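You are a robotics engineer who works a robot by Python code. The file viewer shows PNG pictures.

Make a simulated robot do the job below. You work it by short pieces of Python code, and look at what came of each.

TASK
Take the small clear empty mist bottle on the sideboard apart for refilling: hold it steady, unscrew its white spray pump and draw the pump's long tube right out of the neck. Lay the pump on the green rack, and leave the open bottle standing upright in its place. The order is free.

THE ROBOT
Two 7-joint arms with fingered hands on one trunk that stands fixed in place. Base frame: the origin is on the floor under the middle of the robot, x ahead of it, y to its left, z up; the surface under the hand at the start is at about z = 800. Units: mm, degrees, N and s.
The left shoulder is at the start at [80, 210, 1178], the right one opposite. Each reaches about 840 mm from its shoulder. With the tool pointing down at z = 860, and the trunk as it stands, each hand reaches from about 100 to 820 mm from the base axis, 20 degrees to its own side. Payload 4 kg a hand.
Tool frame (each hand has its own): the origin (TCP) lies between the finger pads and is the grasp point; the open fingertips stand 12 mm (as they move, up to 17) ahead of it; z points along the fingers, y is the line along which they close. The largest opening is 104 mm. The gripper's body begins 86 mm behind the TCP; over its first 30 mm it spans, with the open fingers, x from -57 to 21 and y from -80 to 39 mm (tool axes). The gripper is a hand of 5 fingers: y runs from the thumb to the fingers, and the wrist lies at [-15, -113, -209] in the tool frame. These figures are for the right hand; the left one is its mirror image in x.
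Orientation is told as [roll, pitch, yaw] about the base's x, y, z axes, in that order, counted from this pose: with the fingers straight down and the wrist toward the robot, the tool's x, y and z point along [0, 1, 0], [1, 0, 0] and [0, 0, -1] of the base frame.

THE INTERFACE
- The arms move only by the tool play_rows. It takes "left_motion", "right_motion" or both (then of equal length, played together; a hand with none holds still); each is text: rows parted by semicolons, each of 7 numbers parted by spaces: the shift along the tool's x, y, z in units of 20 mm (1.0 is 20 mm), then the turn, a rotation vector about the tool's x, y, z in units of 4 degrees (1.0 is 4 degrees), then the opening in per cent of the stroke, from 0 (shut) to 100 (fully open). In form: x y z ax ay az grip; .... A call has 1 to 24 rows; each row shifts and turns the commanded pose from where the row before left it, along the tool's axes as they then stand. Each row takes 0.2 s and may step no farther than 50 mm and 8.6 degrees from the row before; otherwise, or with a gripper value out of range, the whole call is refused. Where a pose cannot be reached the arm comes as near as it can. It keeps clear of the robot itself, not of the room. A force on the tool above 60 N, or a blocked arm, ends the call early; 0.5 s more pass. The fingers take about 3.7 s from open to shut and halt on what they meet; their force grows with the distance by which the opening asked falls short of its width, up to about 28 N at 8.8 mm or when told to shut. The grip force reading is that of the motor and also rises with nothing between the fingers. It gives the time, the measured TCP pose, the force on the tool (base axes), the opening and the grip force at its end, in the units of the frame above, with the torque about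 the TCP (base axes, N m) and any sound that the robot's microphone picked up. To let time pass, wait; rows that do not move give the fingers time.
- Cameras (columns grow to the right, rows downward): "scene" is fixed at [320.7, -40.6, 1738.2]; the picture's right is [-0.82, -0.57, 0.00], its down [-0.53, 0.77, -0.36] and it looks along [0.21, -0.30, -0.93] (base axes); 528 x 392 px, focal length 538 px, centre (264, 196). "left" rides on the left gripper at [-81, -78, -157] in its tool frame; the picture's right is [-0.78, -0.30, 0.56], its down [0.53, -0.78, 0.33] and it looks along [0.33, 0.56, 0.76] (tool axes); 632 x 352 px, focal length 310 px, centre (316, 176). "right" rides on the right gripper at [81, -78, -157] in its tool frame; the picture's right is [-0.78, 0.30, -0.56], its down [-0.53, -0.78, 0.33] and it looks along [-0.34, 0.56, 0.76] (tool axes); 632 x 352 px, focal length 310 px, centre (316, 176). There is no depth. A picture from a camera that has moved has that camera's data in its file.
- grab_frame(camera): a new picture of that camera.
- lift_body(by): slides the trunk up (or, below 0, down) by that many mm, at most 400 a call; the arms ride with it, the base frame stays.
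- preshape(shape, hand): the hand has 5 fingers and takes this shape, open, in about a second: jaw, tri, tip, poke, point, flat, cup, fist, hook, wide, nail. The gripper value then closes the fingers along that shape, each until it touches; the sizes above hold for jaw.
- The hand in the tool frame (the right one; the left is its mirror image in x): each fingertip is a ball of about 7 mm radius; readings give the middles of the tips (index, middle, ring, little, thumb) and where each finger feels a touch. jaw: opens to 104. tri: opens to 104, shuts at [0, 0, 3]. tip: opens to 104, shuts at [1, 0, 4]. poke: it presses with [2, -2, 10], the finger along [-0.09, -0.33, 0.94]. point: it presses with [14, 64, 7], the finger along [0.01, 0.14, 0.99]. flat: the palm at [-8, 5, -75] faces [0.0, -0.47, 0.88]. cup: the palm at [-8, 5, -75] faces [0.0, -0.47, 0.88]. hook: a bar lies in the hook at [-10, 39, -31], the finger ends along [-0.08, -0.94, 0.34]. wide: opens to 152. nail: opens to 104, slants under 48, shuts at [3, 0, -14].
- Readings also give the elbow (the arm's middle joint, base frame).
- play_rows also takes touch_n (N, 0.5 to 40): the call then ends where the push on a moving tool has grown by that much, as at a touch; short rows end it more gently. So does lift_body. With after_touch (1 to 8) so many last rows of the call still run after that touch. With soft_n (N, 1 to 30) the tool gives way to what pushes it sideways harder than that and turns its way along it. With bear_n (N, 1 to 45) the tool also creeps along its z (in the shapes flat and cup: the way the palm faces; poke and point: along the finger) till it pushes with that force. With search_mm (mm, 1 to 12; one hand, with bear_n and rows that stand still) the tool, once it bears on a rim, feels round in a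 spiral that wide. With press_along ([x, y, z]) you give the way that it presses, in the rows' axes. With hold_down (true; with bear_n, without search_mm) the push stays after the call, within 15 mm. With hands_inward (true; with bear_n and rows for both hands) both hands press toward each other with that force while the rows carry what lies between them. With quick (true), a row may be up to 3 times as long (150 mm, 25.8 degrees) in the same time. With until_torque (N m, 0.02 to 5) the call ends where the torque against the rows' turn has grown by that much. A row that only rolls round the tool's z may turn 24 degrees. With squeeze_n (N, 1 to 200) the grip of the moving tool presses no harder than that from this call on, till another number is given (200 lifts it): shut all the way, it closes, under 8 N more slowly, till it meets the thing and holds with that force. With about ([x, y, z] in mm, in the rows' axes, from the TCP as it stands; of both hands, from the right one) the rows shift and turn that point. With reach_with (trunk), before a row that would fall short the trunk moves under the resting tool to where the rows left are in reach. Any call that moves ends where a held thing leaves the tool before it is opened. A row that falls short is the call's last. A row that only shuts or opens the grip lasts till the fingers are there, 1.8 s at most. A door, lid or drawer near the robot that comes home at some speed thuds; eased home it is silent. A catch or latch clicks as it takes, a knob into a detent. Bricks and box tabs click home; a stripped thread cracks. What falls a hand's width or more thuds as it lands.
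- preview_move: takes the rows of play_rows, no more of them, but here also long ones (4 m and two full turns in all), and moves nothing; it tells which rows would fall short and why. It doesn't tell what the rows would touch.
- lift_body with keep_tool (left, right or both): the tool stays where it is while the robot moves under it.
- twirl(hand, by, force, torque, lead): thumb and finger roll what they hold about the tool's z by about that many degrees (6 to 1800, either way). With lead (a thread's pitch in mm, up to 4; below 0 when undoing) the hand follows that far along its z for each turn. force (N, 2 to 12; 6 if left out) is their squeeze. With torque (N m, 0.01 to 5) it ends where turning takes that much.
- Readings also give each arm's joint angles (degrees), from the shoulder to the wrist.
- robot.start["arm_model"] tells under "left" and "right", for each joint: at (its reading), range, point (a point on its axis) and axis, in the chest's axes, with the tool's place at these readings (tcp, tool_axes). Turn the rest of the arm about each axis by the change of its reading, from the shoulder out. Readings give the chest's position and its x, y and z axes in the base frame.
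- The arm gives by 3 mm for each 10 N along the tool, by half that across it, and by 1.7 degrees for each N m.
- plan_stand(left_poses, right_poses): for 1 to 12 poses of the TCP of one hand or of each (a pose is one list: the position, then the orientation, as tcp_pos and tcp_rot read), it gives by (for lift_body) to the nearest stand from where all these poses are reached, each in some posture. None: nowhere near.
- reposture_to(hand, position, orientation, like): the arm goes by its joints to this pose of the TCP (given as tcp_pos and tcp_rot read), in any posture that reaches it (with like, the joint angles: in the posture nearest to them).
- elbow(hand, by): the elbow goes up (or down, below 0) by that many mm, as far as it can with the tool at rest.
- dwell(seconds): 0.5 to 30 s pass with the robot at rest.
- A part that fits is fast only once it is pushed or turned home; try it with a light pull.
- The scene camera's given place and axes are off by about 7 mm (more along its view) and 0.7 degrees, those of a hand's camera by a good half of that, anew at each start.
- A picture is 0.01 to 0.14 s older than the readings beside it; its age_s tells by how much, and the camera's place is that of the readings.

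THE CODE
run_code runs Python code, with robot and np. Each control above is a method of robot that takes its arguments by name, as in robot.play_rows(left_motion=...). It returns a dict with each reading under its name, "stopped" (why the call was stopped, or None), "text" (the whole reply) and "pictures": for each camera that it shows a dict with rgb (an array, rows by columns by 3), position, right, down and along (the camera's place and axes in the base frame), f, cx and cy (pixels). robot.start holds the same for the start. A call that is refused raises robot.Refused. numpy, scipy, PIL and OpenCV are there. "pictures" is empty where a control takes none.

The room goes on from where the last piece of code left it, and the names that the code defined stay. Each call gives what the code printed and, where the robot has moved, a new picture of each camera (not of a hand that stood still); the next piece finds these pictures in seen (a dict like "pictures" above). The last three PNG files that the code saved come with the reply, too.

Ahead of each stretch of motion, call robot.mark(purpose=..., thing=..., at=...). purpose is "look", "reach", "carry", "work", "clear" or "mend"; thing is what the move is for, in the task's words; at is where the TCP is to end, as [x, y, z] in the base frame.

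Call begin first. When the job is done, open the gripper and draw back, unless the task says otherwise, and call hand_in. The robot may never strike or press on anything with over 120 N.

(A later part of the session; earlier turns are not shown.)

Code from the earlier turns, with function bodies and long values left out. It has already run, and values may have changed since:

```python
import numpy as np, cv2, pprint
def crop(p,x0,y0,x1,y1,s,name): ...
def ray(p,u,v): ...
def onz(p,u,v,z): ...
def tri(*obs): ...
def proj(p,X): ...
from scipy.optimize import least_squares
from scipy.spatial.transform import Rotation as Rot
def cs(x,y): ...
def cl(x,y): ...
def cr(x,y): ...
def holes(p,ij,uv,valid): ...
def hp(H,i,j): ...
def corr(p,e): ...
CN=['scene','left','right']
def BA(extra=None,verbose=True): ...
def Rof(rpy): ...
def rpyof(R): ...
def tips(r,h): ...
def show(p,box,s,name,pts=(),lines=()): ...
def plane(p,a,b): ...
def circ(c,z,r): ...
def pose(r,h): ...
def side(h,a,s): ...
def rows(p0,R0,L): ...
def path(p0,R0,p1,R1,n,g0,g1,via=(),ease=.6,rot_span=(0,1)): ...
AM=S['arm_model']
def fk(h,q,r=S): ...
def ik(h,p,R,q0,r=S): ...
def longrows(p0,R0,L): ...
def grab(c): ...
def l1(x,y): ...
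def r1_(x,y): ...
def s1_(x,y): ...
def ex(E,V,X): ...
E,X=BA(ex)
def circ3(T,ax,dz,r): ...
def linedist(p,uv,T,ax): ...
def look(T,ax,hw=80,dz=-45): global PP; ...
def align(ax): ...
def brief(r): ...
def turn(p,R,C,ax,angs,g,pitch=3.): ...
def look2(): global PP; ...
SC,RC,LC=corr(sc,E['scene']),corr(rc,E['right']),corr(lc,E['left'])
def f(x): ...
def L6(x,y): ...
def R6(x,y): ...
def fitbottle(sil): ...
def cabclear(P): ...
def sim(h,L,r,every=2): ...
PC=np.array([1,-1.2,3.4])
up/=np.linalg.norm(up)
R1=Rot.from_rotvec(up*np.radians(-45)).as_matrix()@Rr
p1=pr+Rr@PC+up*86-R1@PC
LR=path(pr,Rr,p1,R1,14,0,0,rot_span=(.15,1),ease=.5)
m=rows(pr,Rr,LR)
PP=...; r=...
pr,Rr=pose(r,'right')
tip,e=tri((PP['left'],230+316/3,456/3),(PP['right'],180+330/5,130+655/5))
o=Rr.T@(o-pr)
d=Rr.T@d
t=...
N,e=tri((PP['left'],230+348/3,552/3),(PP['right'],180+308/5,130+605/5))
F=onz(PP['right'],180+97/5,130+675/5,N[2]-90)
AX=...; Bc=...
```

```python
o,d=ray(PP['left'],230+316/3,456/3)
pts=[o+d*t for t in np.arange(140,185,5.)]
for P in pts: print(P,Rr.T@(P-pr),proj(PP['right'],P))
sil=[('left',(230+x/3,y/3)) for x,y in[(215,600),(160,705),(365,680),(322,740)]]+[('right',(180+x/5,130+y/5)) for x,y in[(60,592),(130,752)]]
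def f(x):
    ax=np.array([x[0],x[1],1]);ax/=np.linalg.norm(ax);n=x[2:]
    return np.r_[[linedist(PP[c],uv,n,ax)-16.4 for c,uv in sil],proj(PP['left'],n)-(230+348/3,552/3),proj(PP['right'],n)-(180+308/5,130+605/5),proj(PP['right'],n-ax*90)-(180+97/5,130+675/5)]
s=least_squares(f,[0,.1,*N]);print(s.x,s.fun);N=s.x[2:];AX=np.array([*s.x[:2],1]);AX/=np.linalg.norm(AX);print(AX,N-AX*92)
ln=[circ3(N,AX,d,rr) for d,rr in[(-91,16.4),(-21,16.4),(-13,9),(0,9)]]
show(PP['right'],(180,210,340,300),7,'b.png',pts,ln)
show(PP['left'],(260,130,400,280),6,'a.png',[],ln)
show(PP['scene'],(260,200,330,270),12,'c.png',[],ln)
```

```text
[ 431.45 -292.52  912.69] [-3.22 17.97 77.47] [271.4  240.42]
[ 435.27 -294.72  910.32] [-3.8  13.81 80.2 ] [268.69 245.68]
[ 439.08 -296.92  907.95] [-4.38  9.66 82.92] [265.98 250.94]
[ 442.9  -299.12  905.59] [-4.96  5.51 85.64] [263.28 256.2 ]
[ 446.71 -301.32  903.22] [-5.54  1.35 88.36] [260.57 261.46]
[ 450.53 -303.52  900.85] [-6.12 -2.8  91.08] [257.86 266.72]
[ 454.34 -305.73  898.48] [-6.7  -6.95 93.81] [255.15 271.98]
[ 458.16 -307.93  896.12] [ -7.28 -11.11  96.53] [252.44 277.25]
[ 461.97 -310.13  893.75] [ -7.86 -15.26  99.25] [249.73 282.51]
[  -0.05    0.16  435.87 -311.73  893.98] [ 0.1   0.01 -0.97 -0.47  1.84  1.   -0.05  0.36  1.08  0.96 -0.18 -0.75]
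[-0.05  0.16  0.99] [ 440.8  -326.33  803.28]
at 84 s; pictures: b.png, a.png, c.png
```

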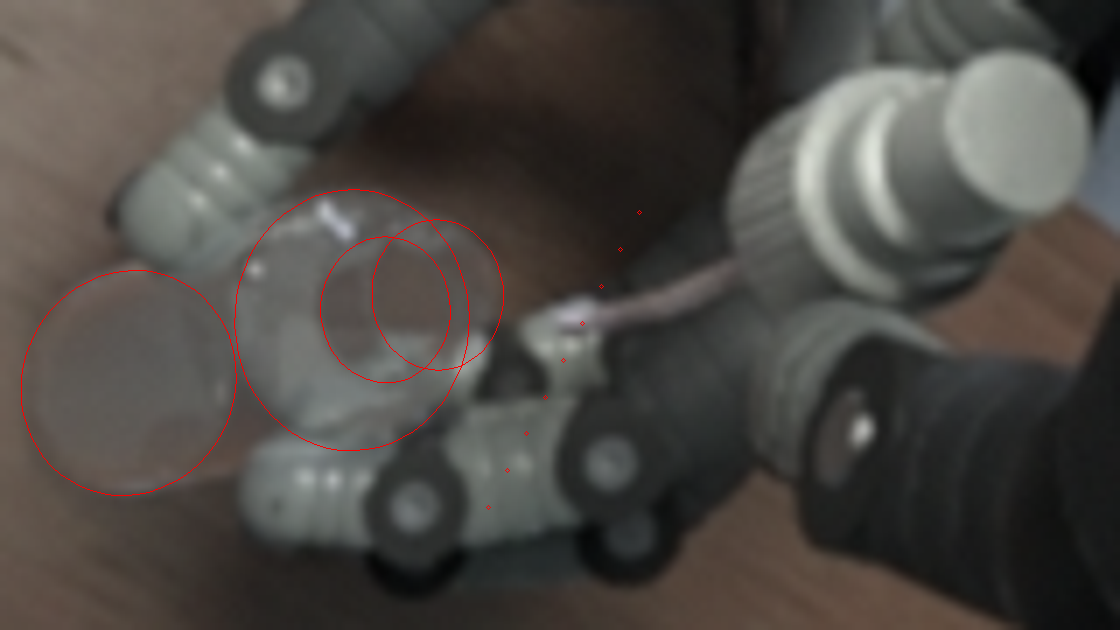

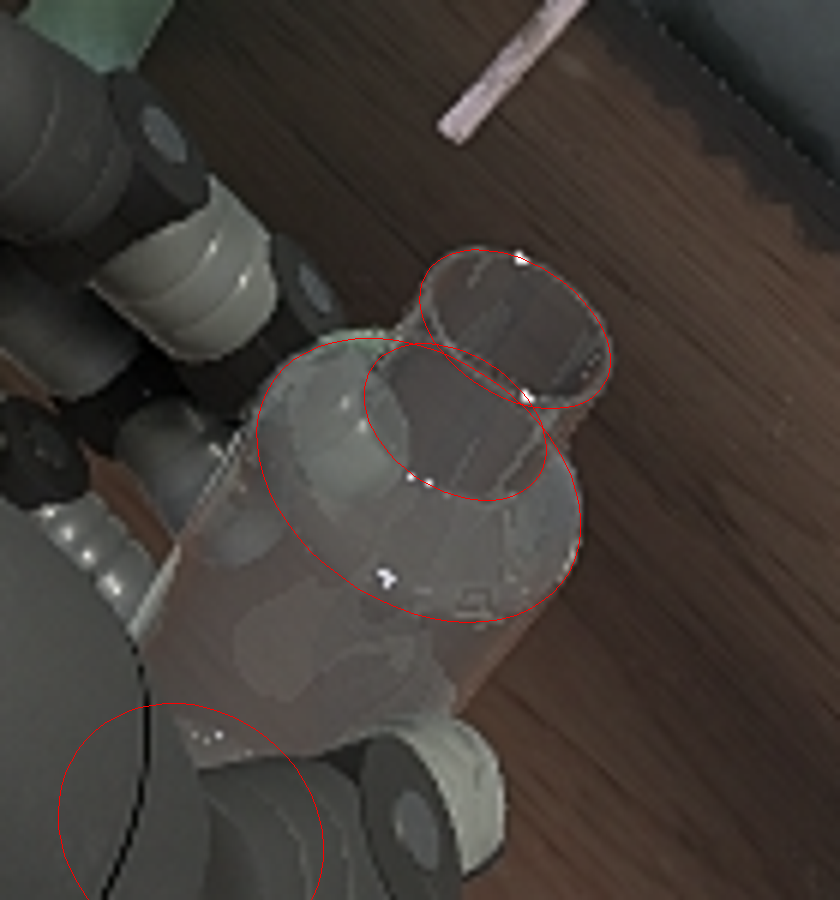

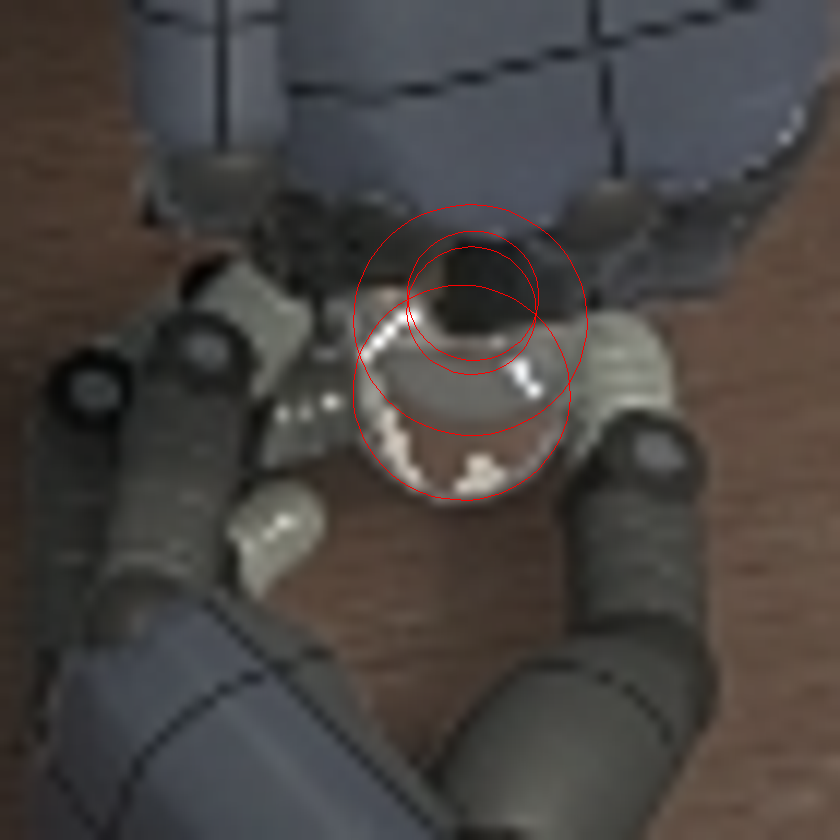

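```python
TIP=np.array([-5,6,85.])
RC0=X['h8_3.5'].copy(); eu=np.array([np.cos(np.radians(45.3)),np.sin(np.radians(45.3)),0]); ev=np.array([eu[1],-eu[0],0])
def uv(P): return np.array([(P-RC0)@eu,(P-RC0)@ev,P[2]])
def W(u,v,z): P=RC0+eu*u+ev*v; P[2]=z; return P
rim=[]
for u in np.arange(-140,141,4.):
    for v in(-92,-86,86,92): rim.append(W(u,v,np.interp(abs(u),[95,115],[848,872])))
for v in np.arange(-90,91,4.):
    for u in(-140,-130,130,140): rim.append(W(u,v,872))
for su in(-1,1):
    for sv in(-1,1):
        for t in np.linspace(0,6.28,20): rim.append(W(su*127+14*np.cos(t),sv*77+14*np.sin(t),872))
rim=np.array(rim)
HS=np.array([(1,24,4,7.5),(2,30,-10,8),(4,34,-22,9),(6,38,-33,10),(9,32,-53,11),(11,27,-72,14),(0,-26,3,8.5),(0,-32,-16,10),(0,-37,-32,11),(0,-42,-48,13),(3,-38,-80,17),(8,-5,-110,16),(-15,-55,-135,38),(-15,-113,-209,48),(84,-83,-164,27),(45,-72,-152,10)])
def pron(a,s): return side('left',a,s)   # index side down
def capd(P,c,z1,rad): return np.linalg.norm(P-np.stack([0*P[:,0]+c[0],0*P[:,0]+c[1],np.minimum(P[:,2],z1)],1),axis=1)-rad
def clear(p,R):
    P=p+HS[:,:3]@R.T; rad=HS[:,3]
    return dict(rim=(np.linalg.norm(P[:,None]-rim,axis=2).min(1)-rad).min(),yel=(capd(P,(552,-174),900,32)-rad).min(),bot=(capd(P,(442,-317),885,17)-rad).min(),red=(capd(P,(368,-439),945,30)-rad).min(),wall=((1178-(P[:,0]-P[:,1]))/2**.5-rad).min())
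sh=fk('right',r['right_joint angles'],r)[2][1]; res=[]
for a in range(-10,40,5):
  for s_ in range(30,60,5):
    for u in range(-80,0,10):
      for v in range(-50,10,10):
        R=pron(a,s_);c=W(u,v,846);p=c-R@PC;cl_=clear(p,R)
        tp=uv(c+84*np.array([np.cos(np.radians(a+4)),np.sin(np.radians(a+4)),0]))
        wd=np.linalg.norm(p+R@[-15,-113,-209]-sh)
        if tp[1]<52 and wd<585: res.append((min(cl_['rim']*2.5,cl_['yel'],cl_['bot'],cl_['wall']),a,s_,u,v,round(wd),tp[:2].round(),{k:round(x) for k,x in cl_.items()}))
res.sort(key=lambda x:-x[0])
for s_ in range(30,60,5):
    for x in [x for x in res if x[2]==s_][:4]: print(x)
```

```text
(np.float64(47.67926499095012), 5, 30, -10, 0, 563, array([58., 50.]), {'rim': 19, 'yel': 90, 'bot': 81, 'red': 117, 'wall': 90})
(np.float64(46.58712947250702), 10, 30, -10, 0, 578, array([62., 44.]), {'rim': 19, 'yel': 93, 'bot': 97, 'red': 127, 'wall': 79})
(np.float64(38.95192145594546), 10, 30, -10, -10, 569, array([62., 34.]), {'rim': 16, 'yel': 83, 'bot': 87, 'red': 121, 'wall': 89})
(np.float64(35.96050533495515), 5, 30, -10, -10, 554, array([58., 40.]), {'rim': 14, 'yel': 80, 'bot': 71, 'red': 111, 'wall': 100})
(np.float64(67.11393602037293), 10, 35, -10, 0, 582, array([62., 44.]), {'rim': 27, 'yel': 94, 'bot': 98, 'red': 137, 'wall': 72})
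(np.float64(62.70376280982022), 5, 35, -10, 0, 567, array([58., 50.]), {'rim': 25, 'yel': 92, 'bot': 82, 'red': 130, 'wall': 90})
(np.float64(54.737063763408784), 5, 35, -20, 0, 563, array([48., 50.]), {'rim': 22, 'yel': 91, 'bot': 80, 'red': 123, 'wall': 90})
(np.float64(52.192880546033464), 10, 35, -20, 0, 578, array([52., 44.]), {'rim': 21, 'yel': 95, 'bot': 97, 'red': 129, 'wall': 72})
(np.float64(74.29181678060074), 5, 40, -10, 0, 573, array([58., 50.]), {'rim': 30, 'yel': 94, 'bot': 85, 'red': 135, 'wall': 82})
(np.float64(69.62908990870929), 5, 40, -20, 0, 569, array([48., 50.]), {'rim': 28, 'yel': 93, 'bot': 83, 'red': 127, 'wall': 82})
(np.float64(65.1754038279341), 10, 40, -20, 0, 583, array([52., 44.]), {'rim': 27, 'yel': 96, 'bot': 99, 'red': 132, 'wall': 65})
(np.float64(54.27168423855213), 0, 40, -20, -10, 547, array([43., 45.]), {'rim': 22, 'yel': 81, 'bot': 58, 'red': 120, 'wall': 101})
(np.float64(73.00644104366125), 5, 45, -10, 0, 580, array([58., 50.]), {'rim': 32, 'yel': 97, 'bot': 90, 'red': 140, 'wall': 73})
(np.float64(72.95408140534705), 5, 45, -20, 0, 577, array([48., 50.]), {'rim': 32, 'yel': 96, 'bot': 88, 'red': 131, 'wall': 73})
(np.float64(66.63061385770413), 5, 45, -30, 0, 573, array([38., 50.]), {'rim': 27, 'yel': 96, 'bot': 86, 'red': 122, 'wall': 73})
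(np.float64(60.607570985247406), 0, 45, -30, -10, 551, array([33., 45.]), {'rim': 24, 'yel': 84, 'bot': 62, 'red': 115, 'wall': 98})
(np.float64(67.22462479053517), 0, 50, -30, -10, 561, array([33., 45.]), {'rim': 27, 'yel': 87, 'bot': 70, 'red': 120, 'wall': 88})
(np.float64(67.22462479053517), 0, 50, -10, -10, 568, array([53., 45.]), {'rim': 27, 'yel': 89, 'bot': 76, 'red': 139, 'wall': 88})
(np.float64(67.18551707296866), 0, 50, -20, -10, 564, array([43., 45.]), {'rim': 27, 'yel': 87, 'bot': 73, 'red': 130, 'wall': 88})
(np.float64(67.18551707296851), 0, 50, -40, -10, 557, array([23., 45.]), {'rim': 27, 'yel': 87, 'bot': 69, 'red': 111, 'wall': 88})
(np.float64(75.94170280430444), -5, 55, -10, -10, 568, array([48., 51.]), {'rim': 30, 'yel': 92, 'bot': 77, 'red': 146, 'wall': 91})
(np.float64(73.94285194965863), 0, 55, -40, -10, 568, array([23., 45.]), {'rim': 30, 'yel': 90, 'bot': 79, 'red': 118, 'wall': 77})
(np.float64(73.94285194965857), 0, 55, -20, -10, 576, array([43., 45.]), {'rim': 30, 'yel': 91, 'bot': 84, 'red': 136, 'wall': 77})
(np.float64(73.85397293319309), 0, 55, -30, -10, 572, array([33., 45.]), {'rim': 30, 'yel': 90, 'bot': 81, 'red': 127, 'wall': 77})
at 84 s; pictures: none, as the robot has not moved
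```

```python
def armclear(P):
    pts=np.array([P[3]]+[P[4]*(1-t)+P[5]*t for t in np.linspace(-.3,1,9)]);rad=np.array([60]+[42]*9)
    return round((capd(pts,(368,-439),940,27)-rad).min())
def ik_sw(p,R,q0,q3):
    lo,hi=np.array(AM['right']['range']).T
    def f(q):
        a,b,_=fk('right',q,r); return np.r_[a-p,200*Rot.from_matrix(b.T@R).as_rotvec(),.002*(q-q0),q[2]-q3]
    s=least_squares(f,np.clip(q0,lo+.01,hi-.01),bounds=(lo,hi)); return s.x,np.linalg.norm(s.fun[:6])
for a,s_,u,v in [(10,30,-10,-5),(0,30,10,-12),(0,35,0,-12),(-5,30,20,-15),(0,25,20,-12)]:
    R=pron(a,s_);p=W(u,v,846)-R@PC;print(a,s_,u,v,{k:round(x) for k,x in clear(p,R).items()})
    L=path(pr,Rr,p+[0,0,50],R,18,0,0,via=[[560,-290,1000]])+path(p+[0,0,50],R,p,R,4,0,0)
    print(robot.preview_move(right_motion=rows(pr,Rr,L))['text'].split('\n')[0])
    q=np.array(r['right_joint angles']);cc=[];ac=[]
    for pp,RR_,g in L:
        q,e=ik('right',pp,RR_,q,r);P=fk('right',q,r)[2];cc.append(round(cabclear(P)));ac.append(armclear(P))
    print(q.round(),P[3].round(),cc[:8],ac[-8:])
    o=[]
    for q3 in(-110,-90,-70,-50,-30):
        q,e=ik_sw(p,R,q,q3);P=fk('right',q,r)[2];o.append((q3,round(e),armclear(P)))
    print(o)
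```

```text
10 30 -10 -5 {'rim': 17, 'yel': 88, 'bot': 92, 'red': 124, 'wall': 84}
every row is in reach
[  38.   64.  -73.   27.  135.  -58. -165.] [ 279. -387. 1038.] [23, 22, 22, 23, 25, 30, 38, 48] [69, 58, 51, 46, 41, 34, 28, 25]
[(-110, 4, 40), (-90, 0, 33), (-70, 0, 25), (-50, 0, 22), (-30, 0, 25)]
0 30 10 -12 {'rim': 7, 'yel': 73, 'bot': 63, 'red': 121, 'wall': 103}
every row is in reach
[  41.   60.  -75.   42.  127.  -40. -152.] [ 260. -393. 1021.] [23, 21, 21, 21, 24, 29, 36, 47] [69, 58, 49, 44, 39, 32, 26, 23]
[(-110, 3, 43), (-90, 0, 31), (-70, 0, 22), (-50, 0, 25), (-30, 0, 35)]
0 35 0 -12 {'rim': 17, 'yel': 78, 'bot': 60, 'red': 125, 'wall': 103}
every row is in reach
[  42.   63.  -78.   42.  127.  -42. -145.] [ 265. -401. 1037.] [23, 22, 21, 22, 24, 28, 35, 45] [81, 70, 61, 56, 50, 42, 35, 30]
[(-110, 2, 54), (-90, 0, 38), (-70, 0, 27), (-50, 0, 27), (-30, 0, 35)]
-5 30 20 -15 {'rim': 3, 'yel': 64, 'bot': 57, 'red': 127, 'wall': 108}
every row is in reach
[  41.   59.  -76.   47.  123.  -32. -145.] [ 258. -392. 1018.] [23, 21, 20, 21, 23, 28, 35, 46] [73, 62, 54, 50, 45, 38, 32, 29]
[(-110, 3, 49), (-90, 0, 35), (-70, 0, 29), (-50, 0, 34), (-30, 0, 47)]
0 25 20 -12 {'rim': -8, 'yel': 70, 'bot': 68, 'red': 120, 'wall': 103}
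every row is in reach
[  40.   57.  -70.   41.  128.  -39. -161.] [ 257. -382. 1006.] [23, 21, 21, 21, 24, 30, 38, 49] [57, 46, 38, 35, 31, 25, 22, 20]
[(-110, 5, 34), (-90, 0, 26), (-70, 0, 20), (-50, 0, 25), (-30, 0, 37)]
at 84 s; pictures: scene
```

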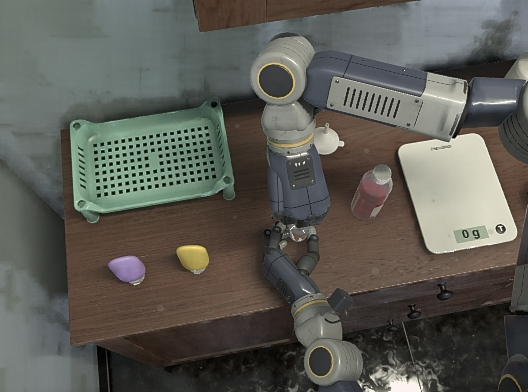

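```python
RF=pron(3,38); CF=W(-15,-12,846); pH=CF+[0,0,55]-RF@PC
LR=path(pr,Rr,pH,RF,18,0,0,via=[[600,-290,975]])
print([ (round((p+R@TIP)[0]),round((p+R@TIP)[2])) for p,R,g in LR])
print([min(round(x) for x in clear(p,R).values()) for p,R,g in LR])
sim('right',LR,r,3)
pl,Rl=pose(r,'left'); foot=N-AX*92; Q=align(AX).T
foot2=np.array([442,-318,801.0]); pl2=foot2+Q@(pl-foot); Rl2=Q@Rl
print(pl2,rpyof(Rl2),(pl2+np.array(r['left_fingertips'])@Rl2.T)[:,2])
LL=path(pl,Rl,pl2,Rl2,10,0,0,via=[pl2+[0,0,3]],rot_span=(0,.9))+[(pl2,Rl2,0)]*8
ml,mr=rows(pl,Rl,LL),rows(pr,Rr,LR)
t=robot.preview_move(left_motion=ml,right_motion=mr)['text'];print(t[:200])
if t.startswith('every'):
    robot.mark(purpose='carry',thing='white spray pump',at=[round(v,1) for v in CF-RF@PC])
    r=robot.play_rows(left_motion=ml,right_motion=mr);print(r['text'])
    PP={c:corr(grab(c),E[c]) for c in CN}
    Z=np.array([0,0,1.]);ln=[circ3(foot2+92*Z,Z,d,rr) for d,rr in[(-91,16.4),(-21,16.4),(-13,9),(0,9)]]
    p,R=pose(r,'right')
    show(PP['left'],(160,0,460,290),4,'a.png',[p+R@TIP],ln)
    show(PP['scene'],(110,110,340,280),5,'b.png',[p+R@TIP],ln)
    show(PP['right'],(130,100,450,352),4,'c.png',[p+R@TIP])
```

```text
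[(453, 905), (468, 904), (486, 903), (506, 902), (529, 900), (553, 897), (578, 895), (603, 892), (628, 888), (652, 885), (676, 881), (697, 877), (717, 872), (735, 868), (751, 864), (764, 861), (774, 858), (781, 855)]
[79, 77, 77, 79, 84, 92, 82, 76, 74, 73, 71, 72, 74, 71, 69, 68, 67, 65]
2 [ 472. -302.  987.] [  54.   97.  -94.   67.  128. -100. -123.] 0.0 elbow [ 239. -461. 1214.] wrist [ 527. -375. 1207.] cab 26
5 [ 527. -297.  977.] [  52.   94.  -92.   61.  127.  -92. -124.] 0.0 elbow [ 247. -458. 1196.] wrist [ 541. -393. 1195.] cab 38
8 [ 587. -291.  961.] [  51.   89.  -90.   56.  127.  -80. -126.] 0.0 elbow [ 254. -454. 1169.] wrist [ 551. -407. 1167.] cab 66
11 [ 643. -286.  940.] [  49.   82.  -87.   52.  126.  -67. -128.] 0.0 elbow [ 258. -448. 1135.] wrist [ 556. -411. 1124.] cab 105
14 [ 686. -282.  919.] [  47.   76.  -85.   49.  126.  -55. -133.] 0.0 elbow [ 261. -436. 1100.] wrist [ 560. -408. 1078.] cab 146
17 [ 712. -280.  904.] [  45.   71.  -82.   46.  127.  -49. -137.] 0.0 elbow [ 264. -424. 1076.] wrist [ 562. -402. 1044.] cab 176
[ 442.79 -320.74  849.12] [-58.87  -3.08  14.12] [851.87 838.74 827.1  820.   847.17]
every row is in reach
left fingertips at the last pose, as now bent (base frame): [[462.0, -322.0, 853.0], [463.0, -313.0, 839.0], [456.0, -303.0, 827.0], [452.0, -285.0, 821.0], [424.0, -328.0, 847.0
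time: 88.3
left_tcp_pos: [442.0, -319.9, 849.5]
left_tcp_rot: [-58.9, -3.0, 14.2]
left_contact_force: [0.5, 0.9, 1.7]
left_ft_torque: [-0.01, 0.02, 0.01]
left_gripper_width: 22.4
left_gripper_force: 22.8
left_shape: jaw
left_fingertips: [[-4.7, 17.6, 4.3], [11.2, 20.5, 3.7], [26.6, 15.1, 0.2], [42.6, 16.5, -12.4], [-0.9, -20.9, 3.1]]
left_touch: [[-3.9, 14.5, 2.3], [9.2, 15.3, 4.3], [26.1, 11.0, 3.3], -, [0.4, -16.0, 2.1]]
left_joint angles: [-88.1, 34.9, 46.4, 64.3, -55.0, -26.0, 100.8]
left_elbow: [74.8, 49.8, 923.3]
right_tcp_pos: [711.3, -281.7, 903.5]
right_tcp_rot: [-51.8, 0.3, 92.9]
right_contact_force: [0.8, 0.4, -0.4]
right_ft_torque: [0.01, 0.02, 0.02]
right_gripper_width: 17.4
right_gripper_force: 3.7
right_shape: tip
right_fingertips: [[1.1, 15.2, 4.1], [-7.8, -2.8, -55.6], [-25.2, -5.2, -63.7], [-37.6, -6.8, -67.4], [-0.2, -17.7, 2.9]]
right_touch: [[0.8, 9.9, 3.9], -, -, -, [-0.1, -12.1, 3.5]]
right_joint angles: [46.1, 70.8, -81.3, 48.0, 125.3, -48.2, -135.4]
right_elbow: [263.2, -425.8, 1073.9]
left joints allow a turn about the tool's z of: [360.0, -170.0]
right joints allow a turn about the tool's z of: [90.0, -200.0]
trunk travel left (down, up): [-550.0, 290.0]
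chest position: [1.7, -1.7, 1175.8]
chest axes: [[1.0, 0.0, -0.0022], [0.0, 1.0, 0.0017], [0.0022, -0.0017, 1.0]]
at 88 s; pictures: scene, right, left, a.png, b.png, c.png
```

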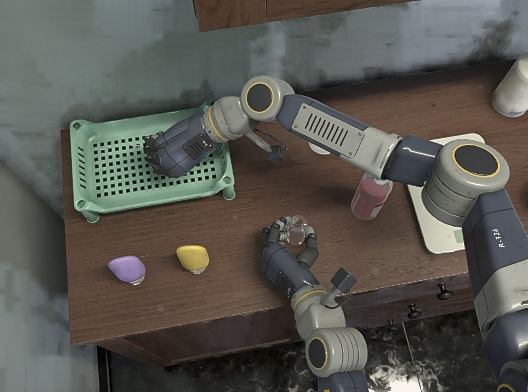

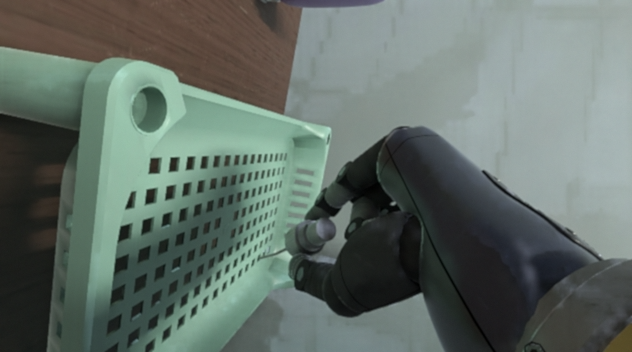

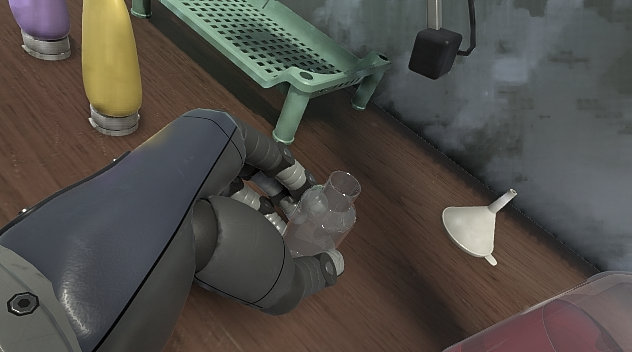

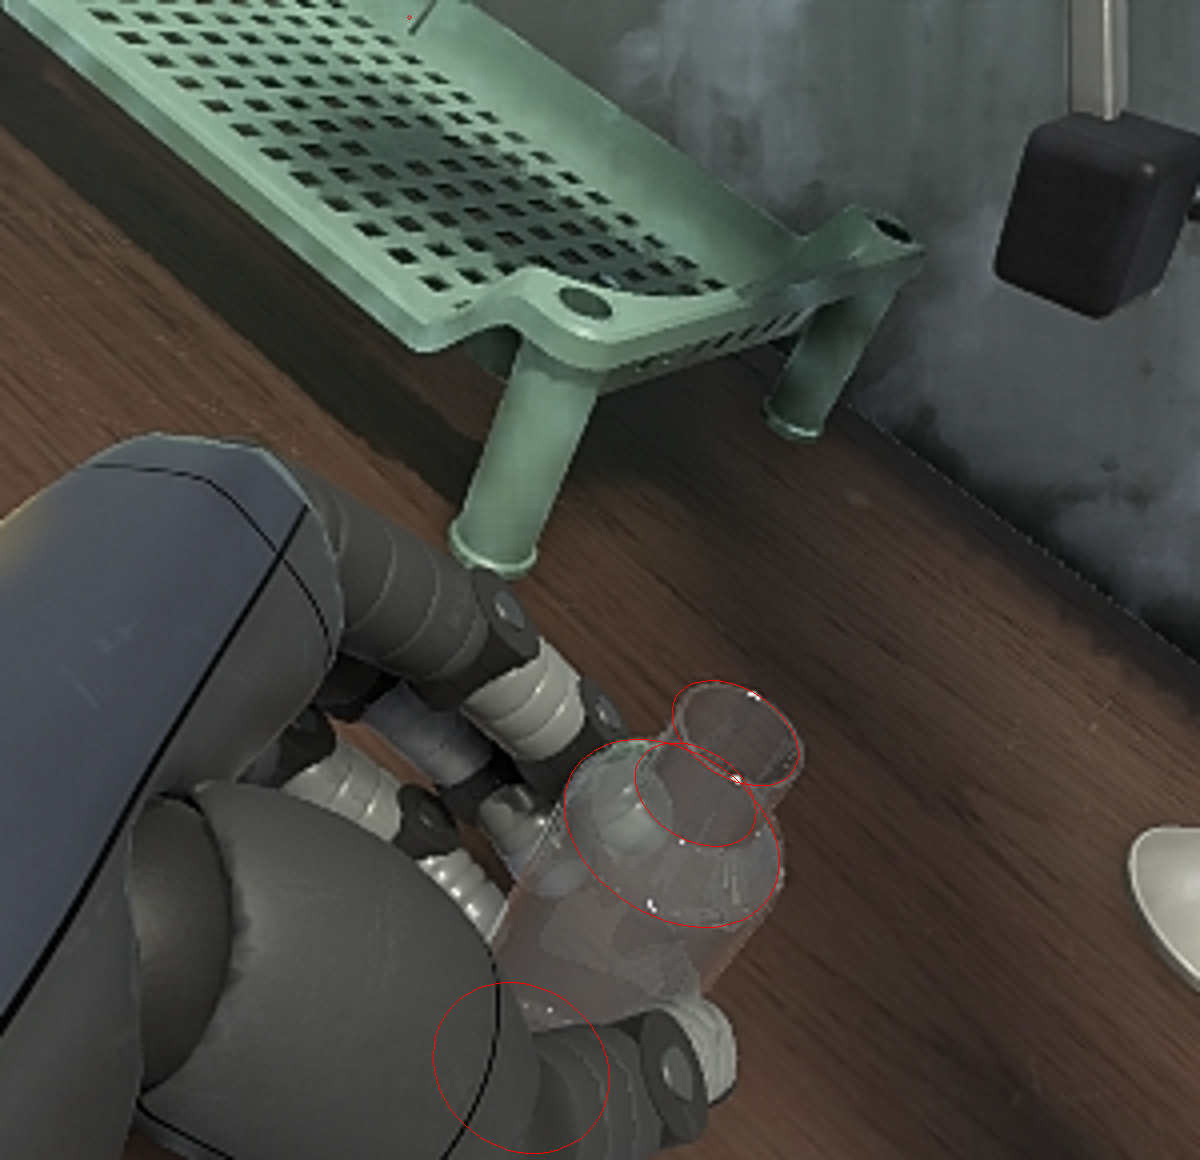

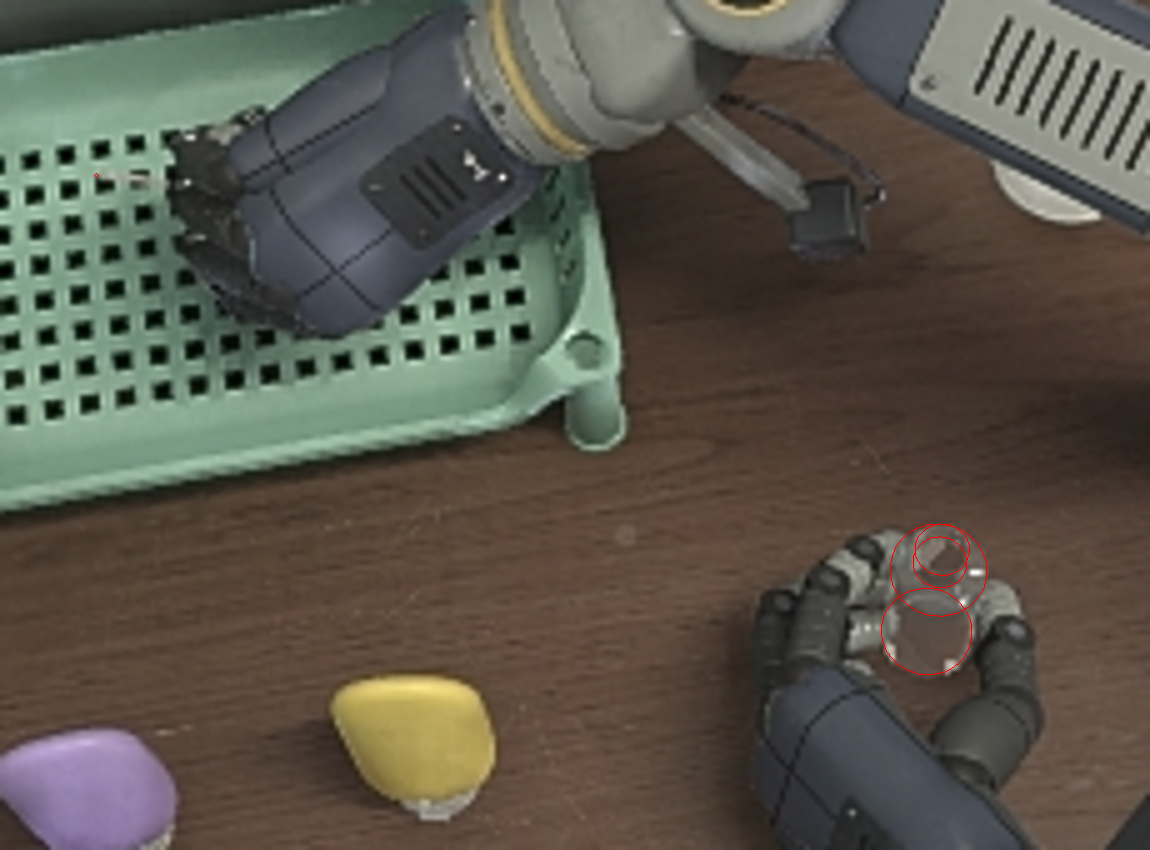

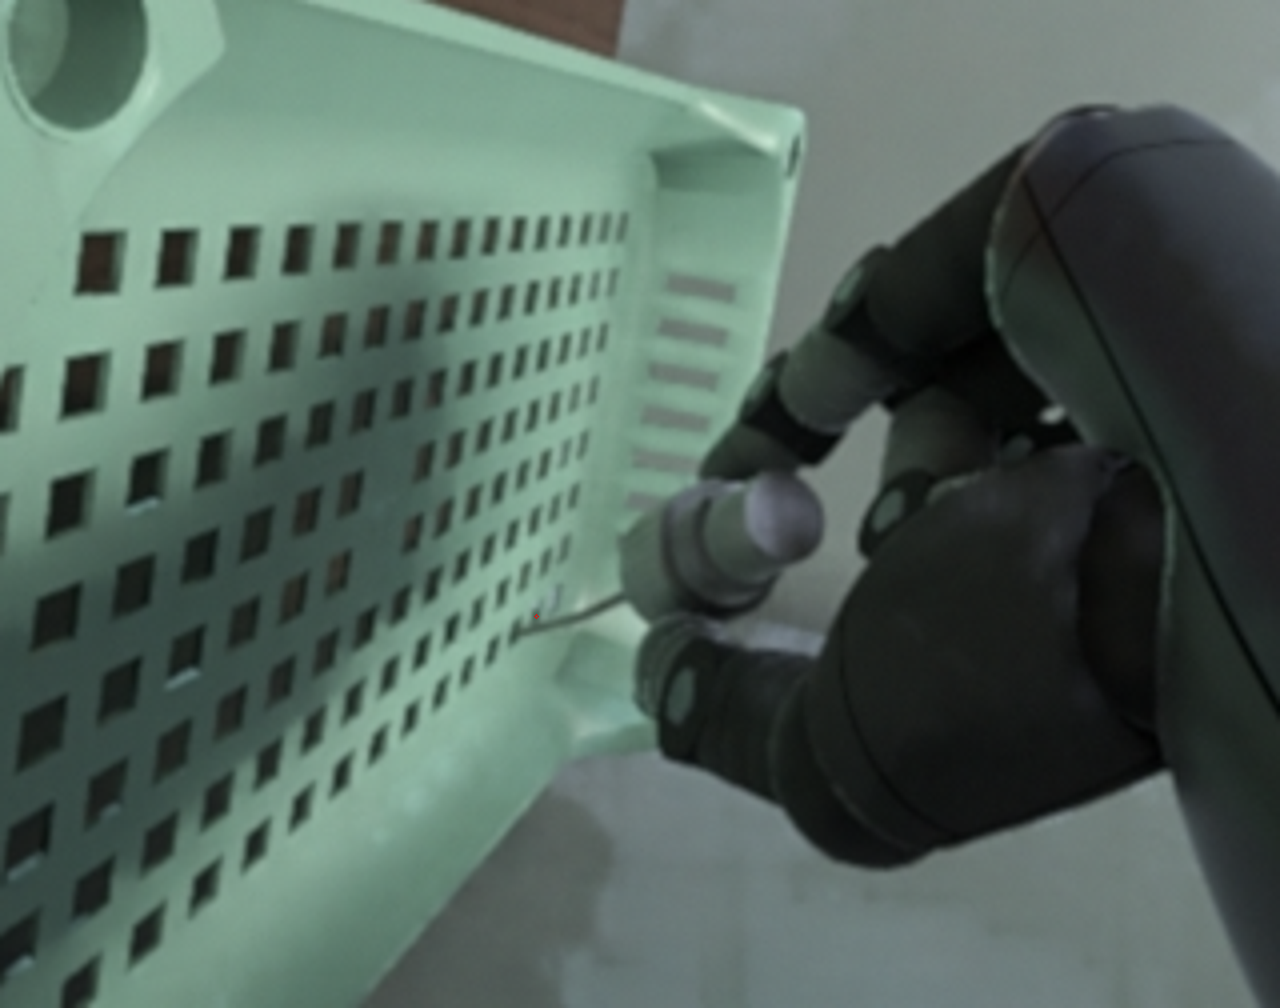

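```python
pl,Rl=pose(r,'left')
pe=pl-Rl[:,2]*135+np.array([-22,0,0.])
LL=[(pl,Rl,52)]+path(pl,Rl,pe,Rl,8,56,85,via=[pl-Rl[:,2]*75])
m=rows(pl,Rl,LL);t=robot.preview_move(left_motion=m)['text'];print(t[:200],pe)
if t.startswith('every'):
    robot.mark(purpose='clear',thing='open mist bottle',at=[round(v,1) for v in pe])
    r=robot.play_rows(left_motion=m);print(r['text'])
    PP={c:corr(grab(c),E[c]) for c in CN}
    p,R=pose(r,'right')
    show(PP['left'],(200,0,500,290),4,'a.png',[p+R@TIP],ln)
```

```text
every row is in reach
left fingertips at the last pose, as now bent (base frame): [[408.0, -210.0, 922.0], [409.0, -202.0, 909.0], [402.0, -191.0, 897.0], [399.0, -174.0, 890.0], [370.0, -217.0, 916.0 [ 388.11 -208.73  919.14]
time: 91.6
left_tcp_pos: [388.3, -208.3, 920.3]
left_tcp_rot: [-58.8, -3.1, 14.2]
left_contact_force: [0.8, 0.4, -1.0]
left_ft_torque: [0.0, 0.01, -0.01]
left_gripper_width: 89.1
left_gripper_force: 0.1
left_shape: jaw
left_fingertips: [[-6.1, 50.4, 4.8], [10.7, 50.4, 4.0], [27.6, 51.8, -0.3], [43.0, 51.3, -16.4], [0.3, -51.4, 2.4]]
left_joint angles: [-91.1, 11.9, 33.9, 102.3, -33.9, -49.1, 94.3]
left_elbow: [66.8, 164.9, 877.8]
right_tcp_pos: [711.0, -282.1, 903.5]
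right_tcp_rot: [-51.8, 0.3, 92.9]
right_contact_force: [0.3, 0.3, 0.6]
right_ft_torque: [0.03, 0.03, 0.02]
right_gripper_width: 17.2
right_gripper_force: 3.4
right_shape: tip
right_fingertips: [[1.1, 15.2, 4.1], [-7.8, -2.8, -55.6], [-25.2, -5.2, -63.7], [-37.6, -6.8, -67.4], [-0.2, -17.7, 2.9]]
right_touch: [[1.2, 10.1, 4.4], -, -, -, [0.2, -12.9, 3.6]]
right_joint angles: [46.2, 70.9, -81.3, 48.1, 125.3, -48.3, -135.3]
right_elbow: [261.6, -428.6, 1073.5]
left joints allow a turn about the tool's z of: [30.0, -220.0]
trunk travel left (down, up): [-550.0, 290.0]
chest position: [3.5, -1.0, 1174.2]
chest axes: [[1.0, 0.0, -0.0023], [0.0, 1.0, 0.0013], [0.0023, -0.0013, 1.0]]
at 92 s; pictures: scene, left, a.png
```

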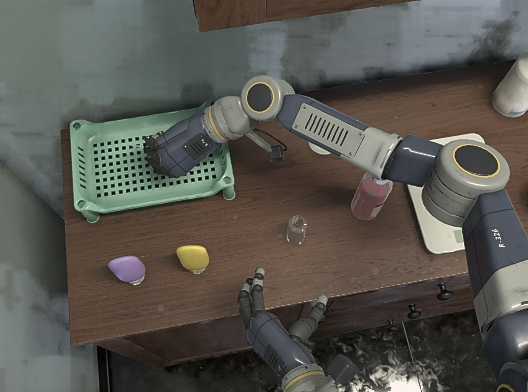

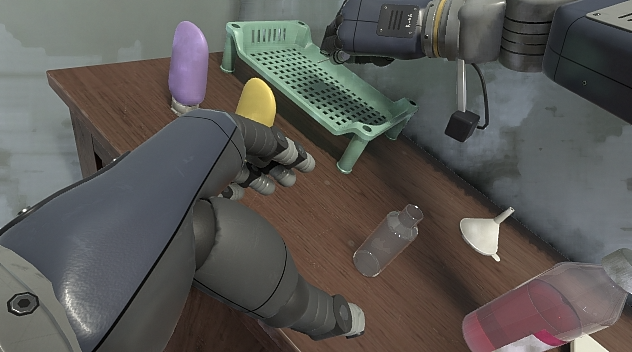

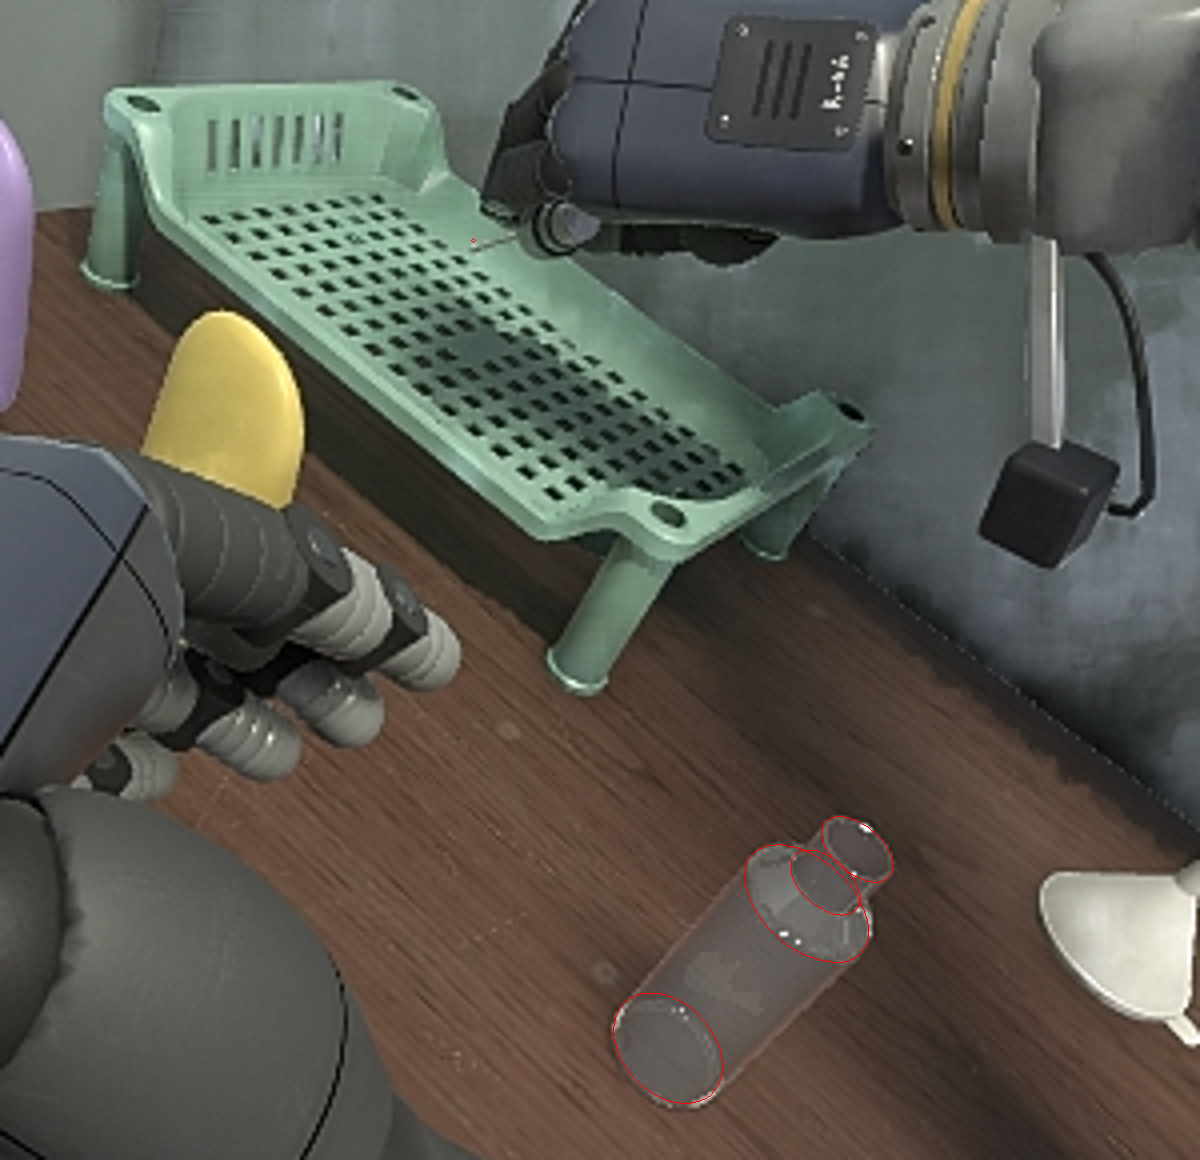

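```python
pr,Rr=pose(r,'right')
tp,e=tri((PP['left'],200+470/4,248/4),(PP['right'],130+520/4,100+633/4),(PP['scene'],110+100/5,110+180/5));print(tp,e,uv(tp))
c0=pr+Rr@PC; Ln=np.linalg.norm(tp-c0); hd=(tp-c0)*[1,1,0]; h0=np.linalg.norm(hd); hd/=h0
L=[]
for z in c0[2]+(847.5-c0[2])*np.array([.12,.26,.39,.51,.62,.72,.81,.89,.95,1]):
    hh=max(h0,np.sqrt(Ln**2-(z-835.7)**2)); c=c0-hd*(hh-h0)*.8; c[2]=z; L.append((c-Rr@PC,Rr,0))
print(c0,Ln,L[-1][0],{k:round(x) for k,x in clear(*L[-1][:2]).items()})
q=sim('right',L,r,10);print(armclear(fk('right',q,r)[2]))
robot.mark(purpose='carry',thing='white spray pump',at=[round(v,1) for v in L[-1][0]])
if clear(*L[-1][:2])['rim']>10:
    r=robot.play_rows(right_motion=rows(pr,Rr,L),touch_n=3);brief(r)
    PP={c:corr(grab(c),E[c]) for c in CN}
    crop(PP['left'],260,20,440,160,7,'a.png');crop(PP['right'],190,140,410,340,5,'b.png')
```

```text
[ 782.4 -274.1  850.7] [1.1, 2.6, 1.9] [ 38.39  31.72 850.7 ]
[ 713.11 -283.21  900.62] 85.88107266929192 [ 698.96 -283.68  850.38] {'rim': 15, 'yel': 73, 'bot': 56, 'red': 110, 'wall': 109}
9 [ 699. -284.  850.] [  46.   65.  -81.   45.  126.  -48. -143.] 0.0 elbow [ 254. -417. 1044.] wrist [ 550. -404.  992.] cab 218
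26
stopped None
time 94.5
left_tcp_pos [388.3, -208.5, 920.3]
left_contact_force [0.0, -0.2, 0.8]
left_ft_torque [0.0, 0.04, -0.01]
left_gripper_width 89.1
right_tcp_pos [699.9, -281.7, 852.6]
right_tcp_rot [-51.8, 0.3, 92.9]
right_contact_force [0.7, 1.5, 1.7]
right_ft_torque [-0.01, -0.02, -0.04]
right_gripper_width 17.2
right_gripper_force 4.6
right_fingertips [[1.1, 15.2, 4.1], [-7.8, -2.8, -55.6], [-25.2, -5.2, -63.7], [-37.6, -6.8, -67.4], [-0.2, -17.7, 2.9]]
right_touch [[1.0, 9.1, 4.2], None, None, None, [-0.3, -11.9, 3.5]]
right_elbow [252.0, -421.6, 1044.0]
--
at 95 s; pictures: scene, right, a.png, b.png
```

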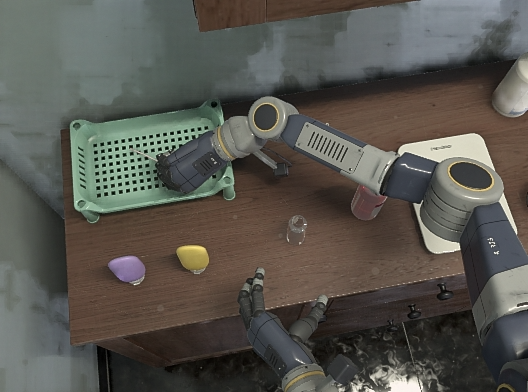

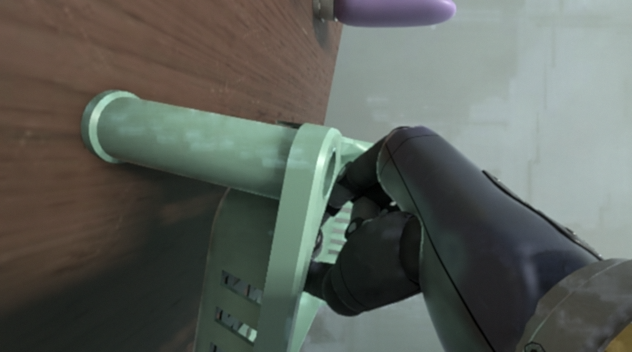

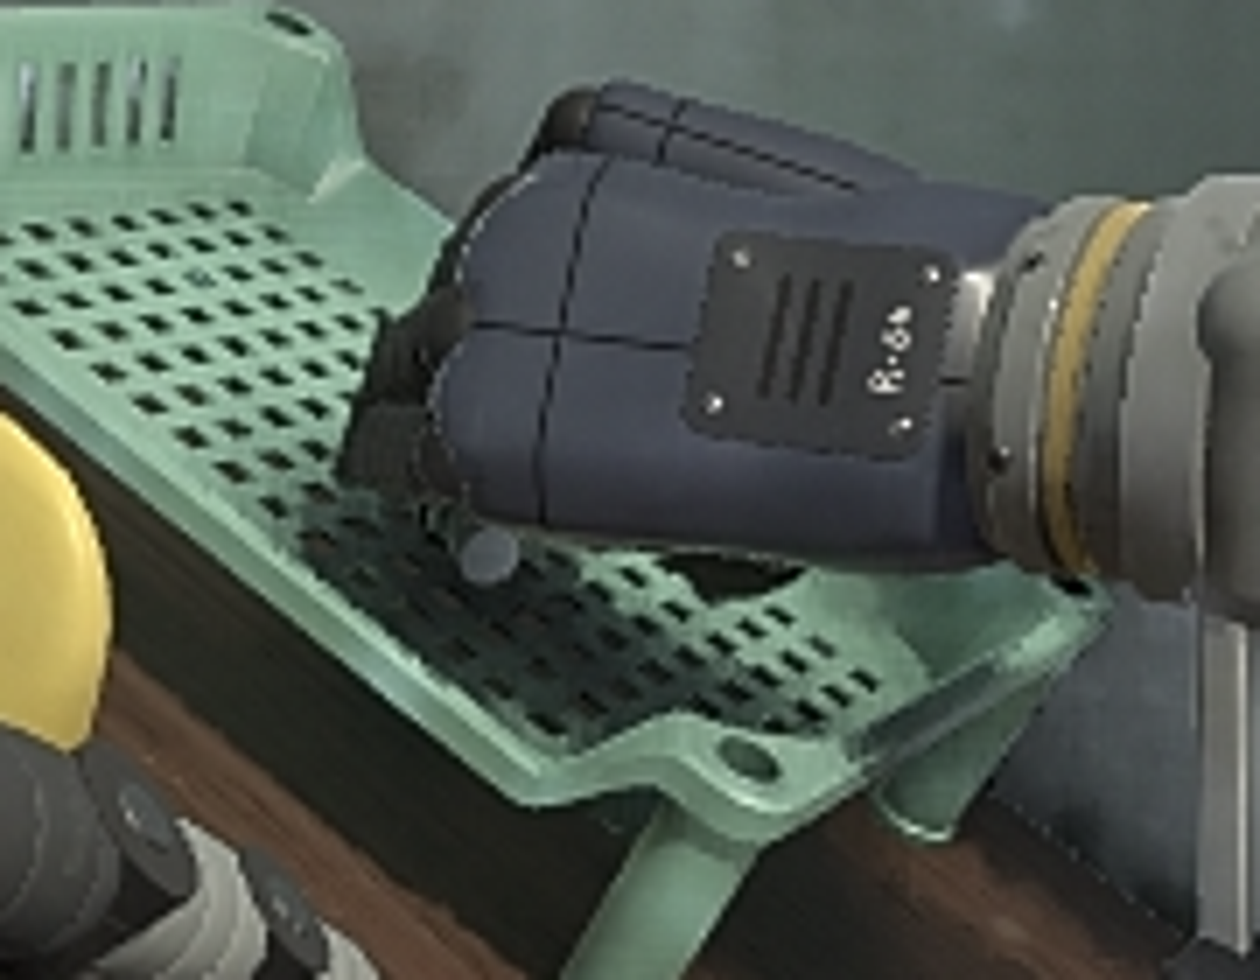

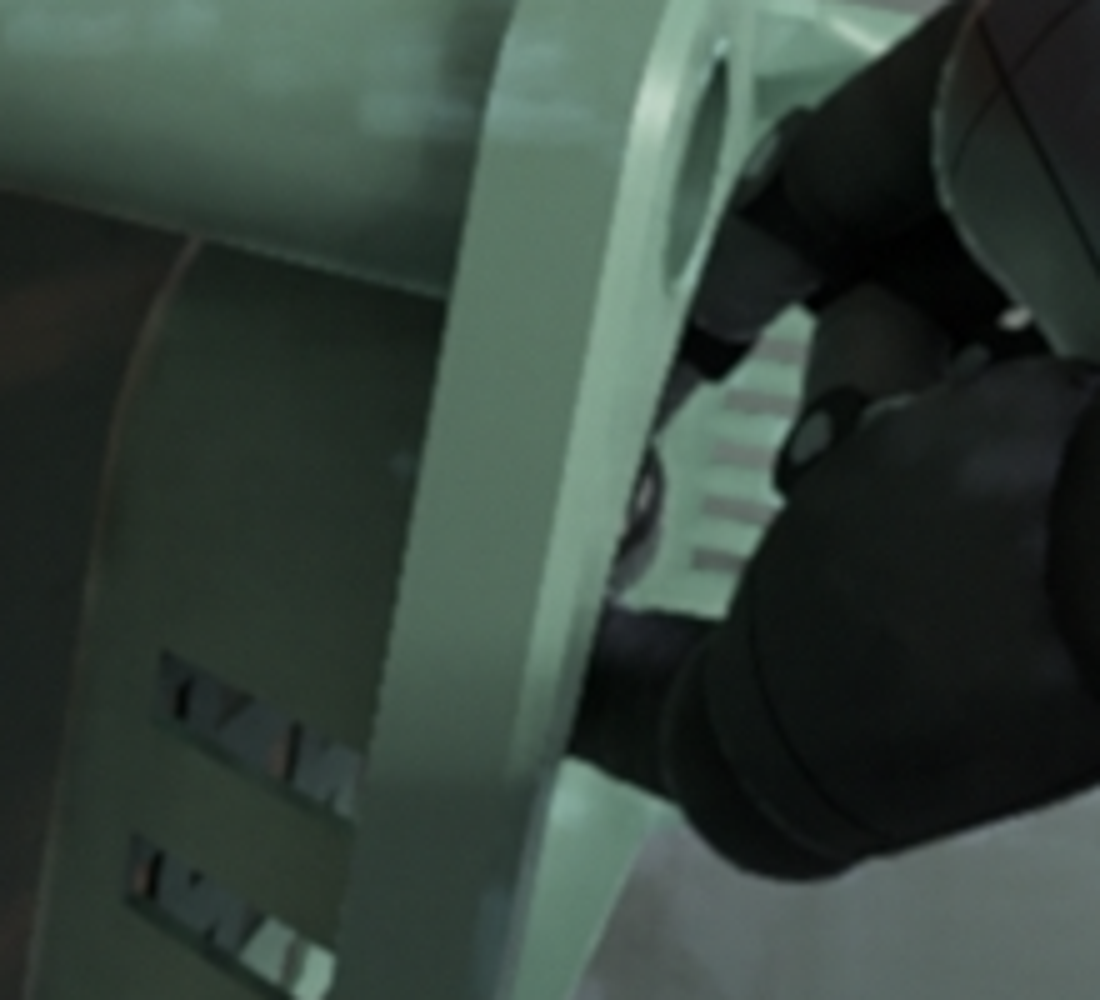

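```python
g=robot.grab_frame(camera='scene');print(g.keys())
pr,Rr=pose(r,'right');c0=pr+Rr@PC
o,d=ray(PP['left'],260+490/7,20+557/7)
for x in (672,674,676): h=o+d*(x-o[0])/d[0];print(h,np.linalg.norm(h-c0))
print(c0)
show(PP['scene'],(60,90,260,230),6,'a.png',[X[k] for k in('postFR','postFL','postBL','postBR')]+[np.array([783,-273,836])])
im=(np.clip((PP['left']['rgb']/255.)**.45,0,1)*255).astype(np.uint8); q=dict(PP['left']);q['rgb']=im
show(q,(300,70,360,125),16,'b.png',[],[circ3(c0,np.array([-.995,-.1,.02]),d,11.2) for d in(6,)])
```

```text
dict_keys(['stopped', 'text', 'taken', 'pictures'])
[ 672.   -282.72  850.13] 30.015288003157536
[ 674.   -283.44  849.03] 28.027788295951932
[ 676.   -284.15  847.93] 26.10805914231094
[ 702.01 -282.81  849.72]
at 95 s; pictures: a.png, b.png
```

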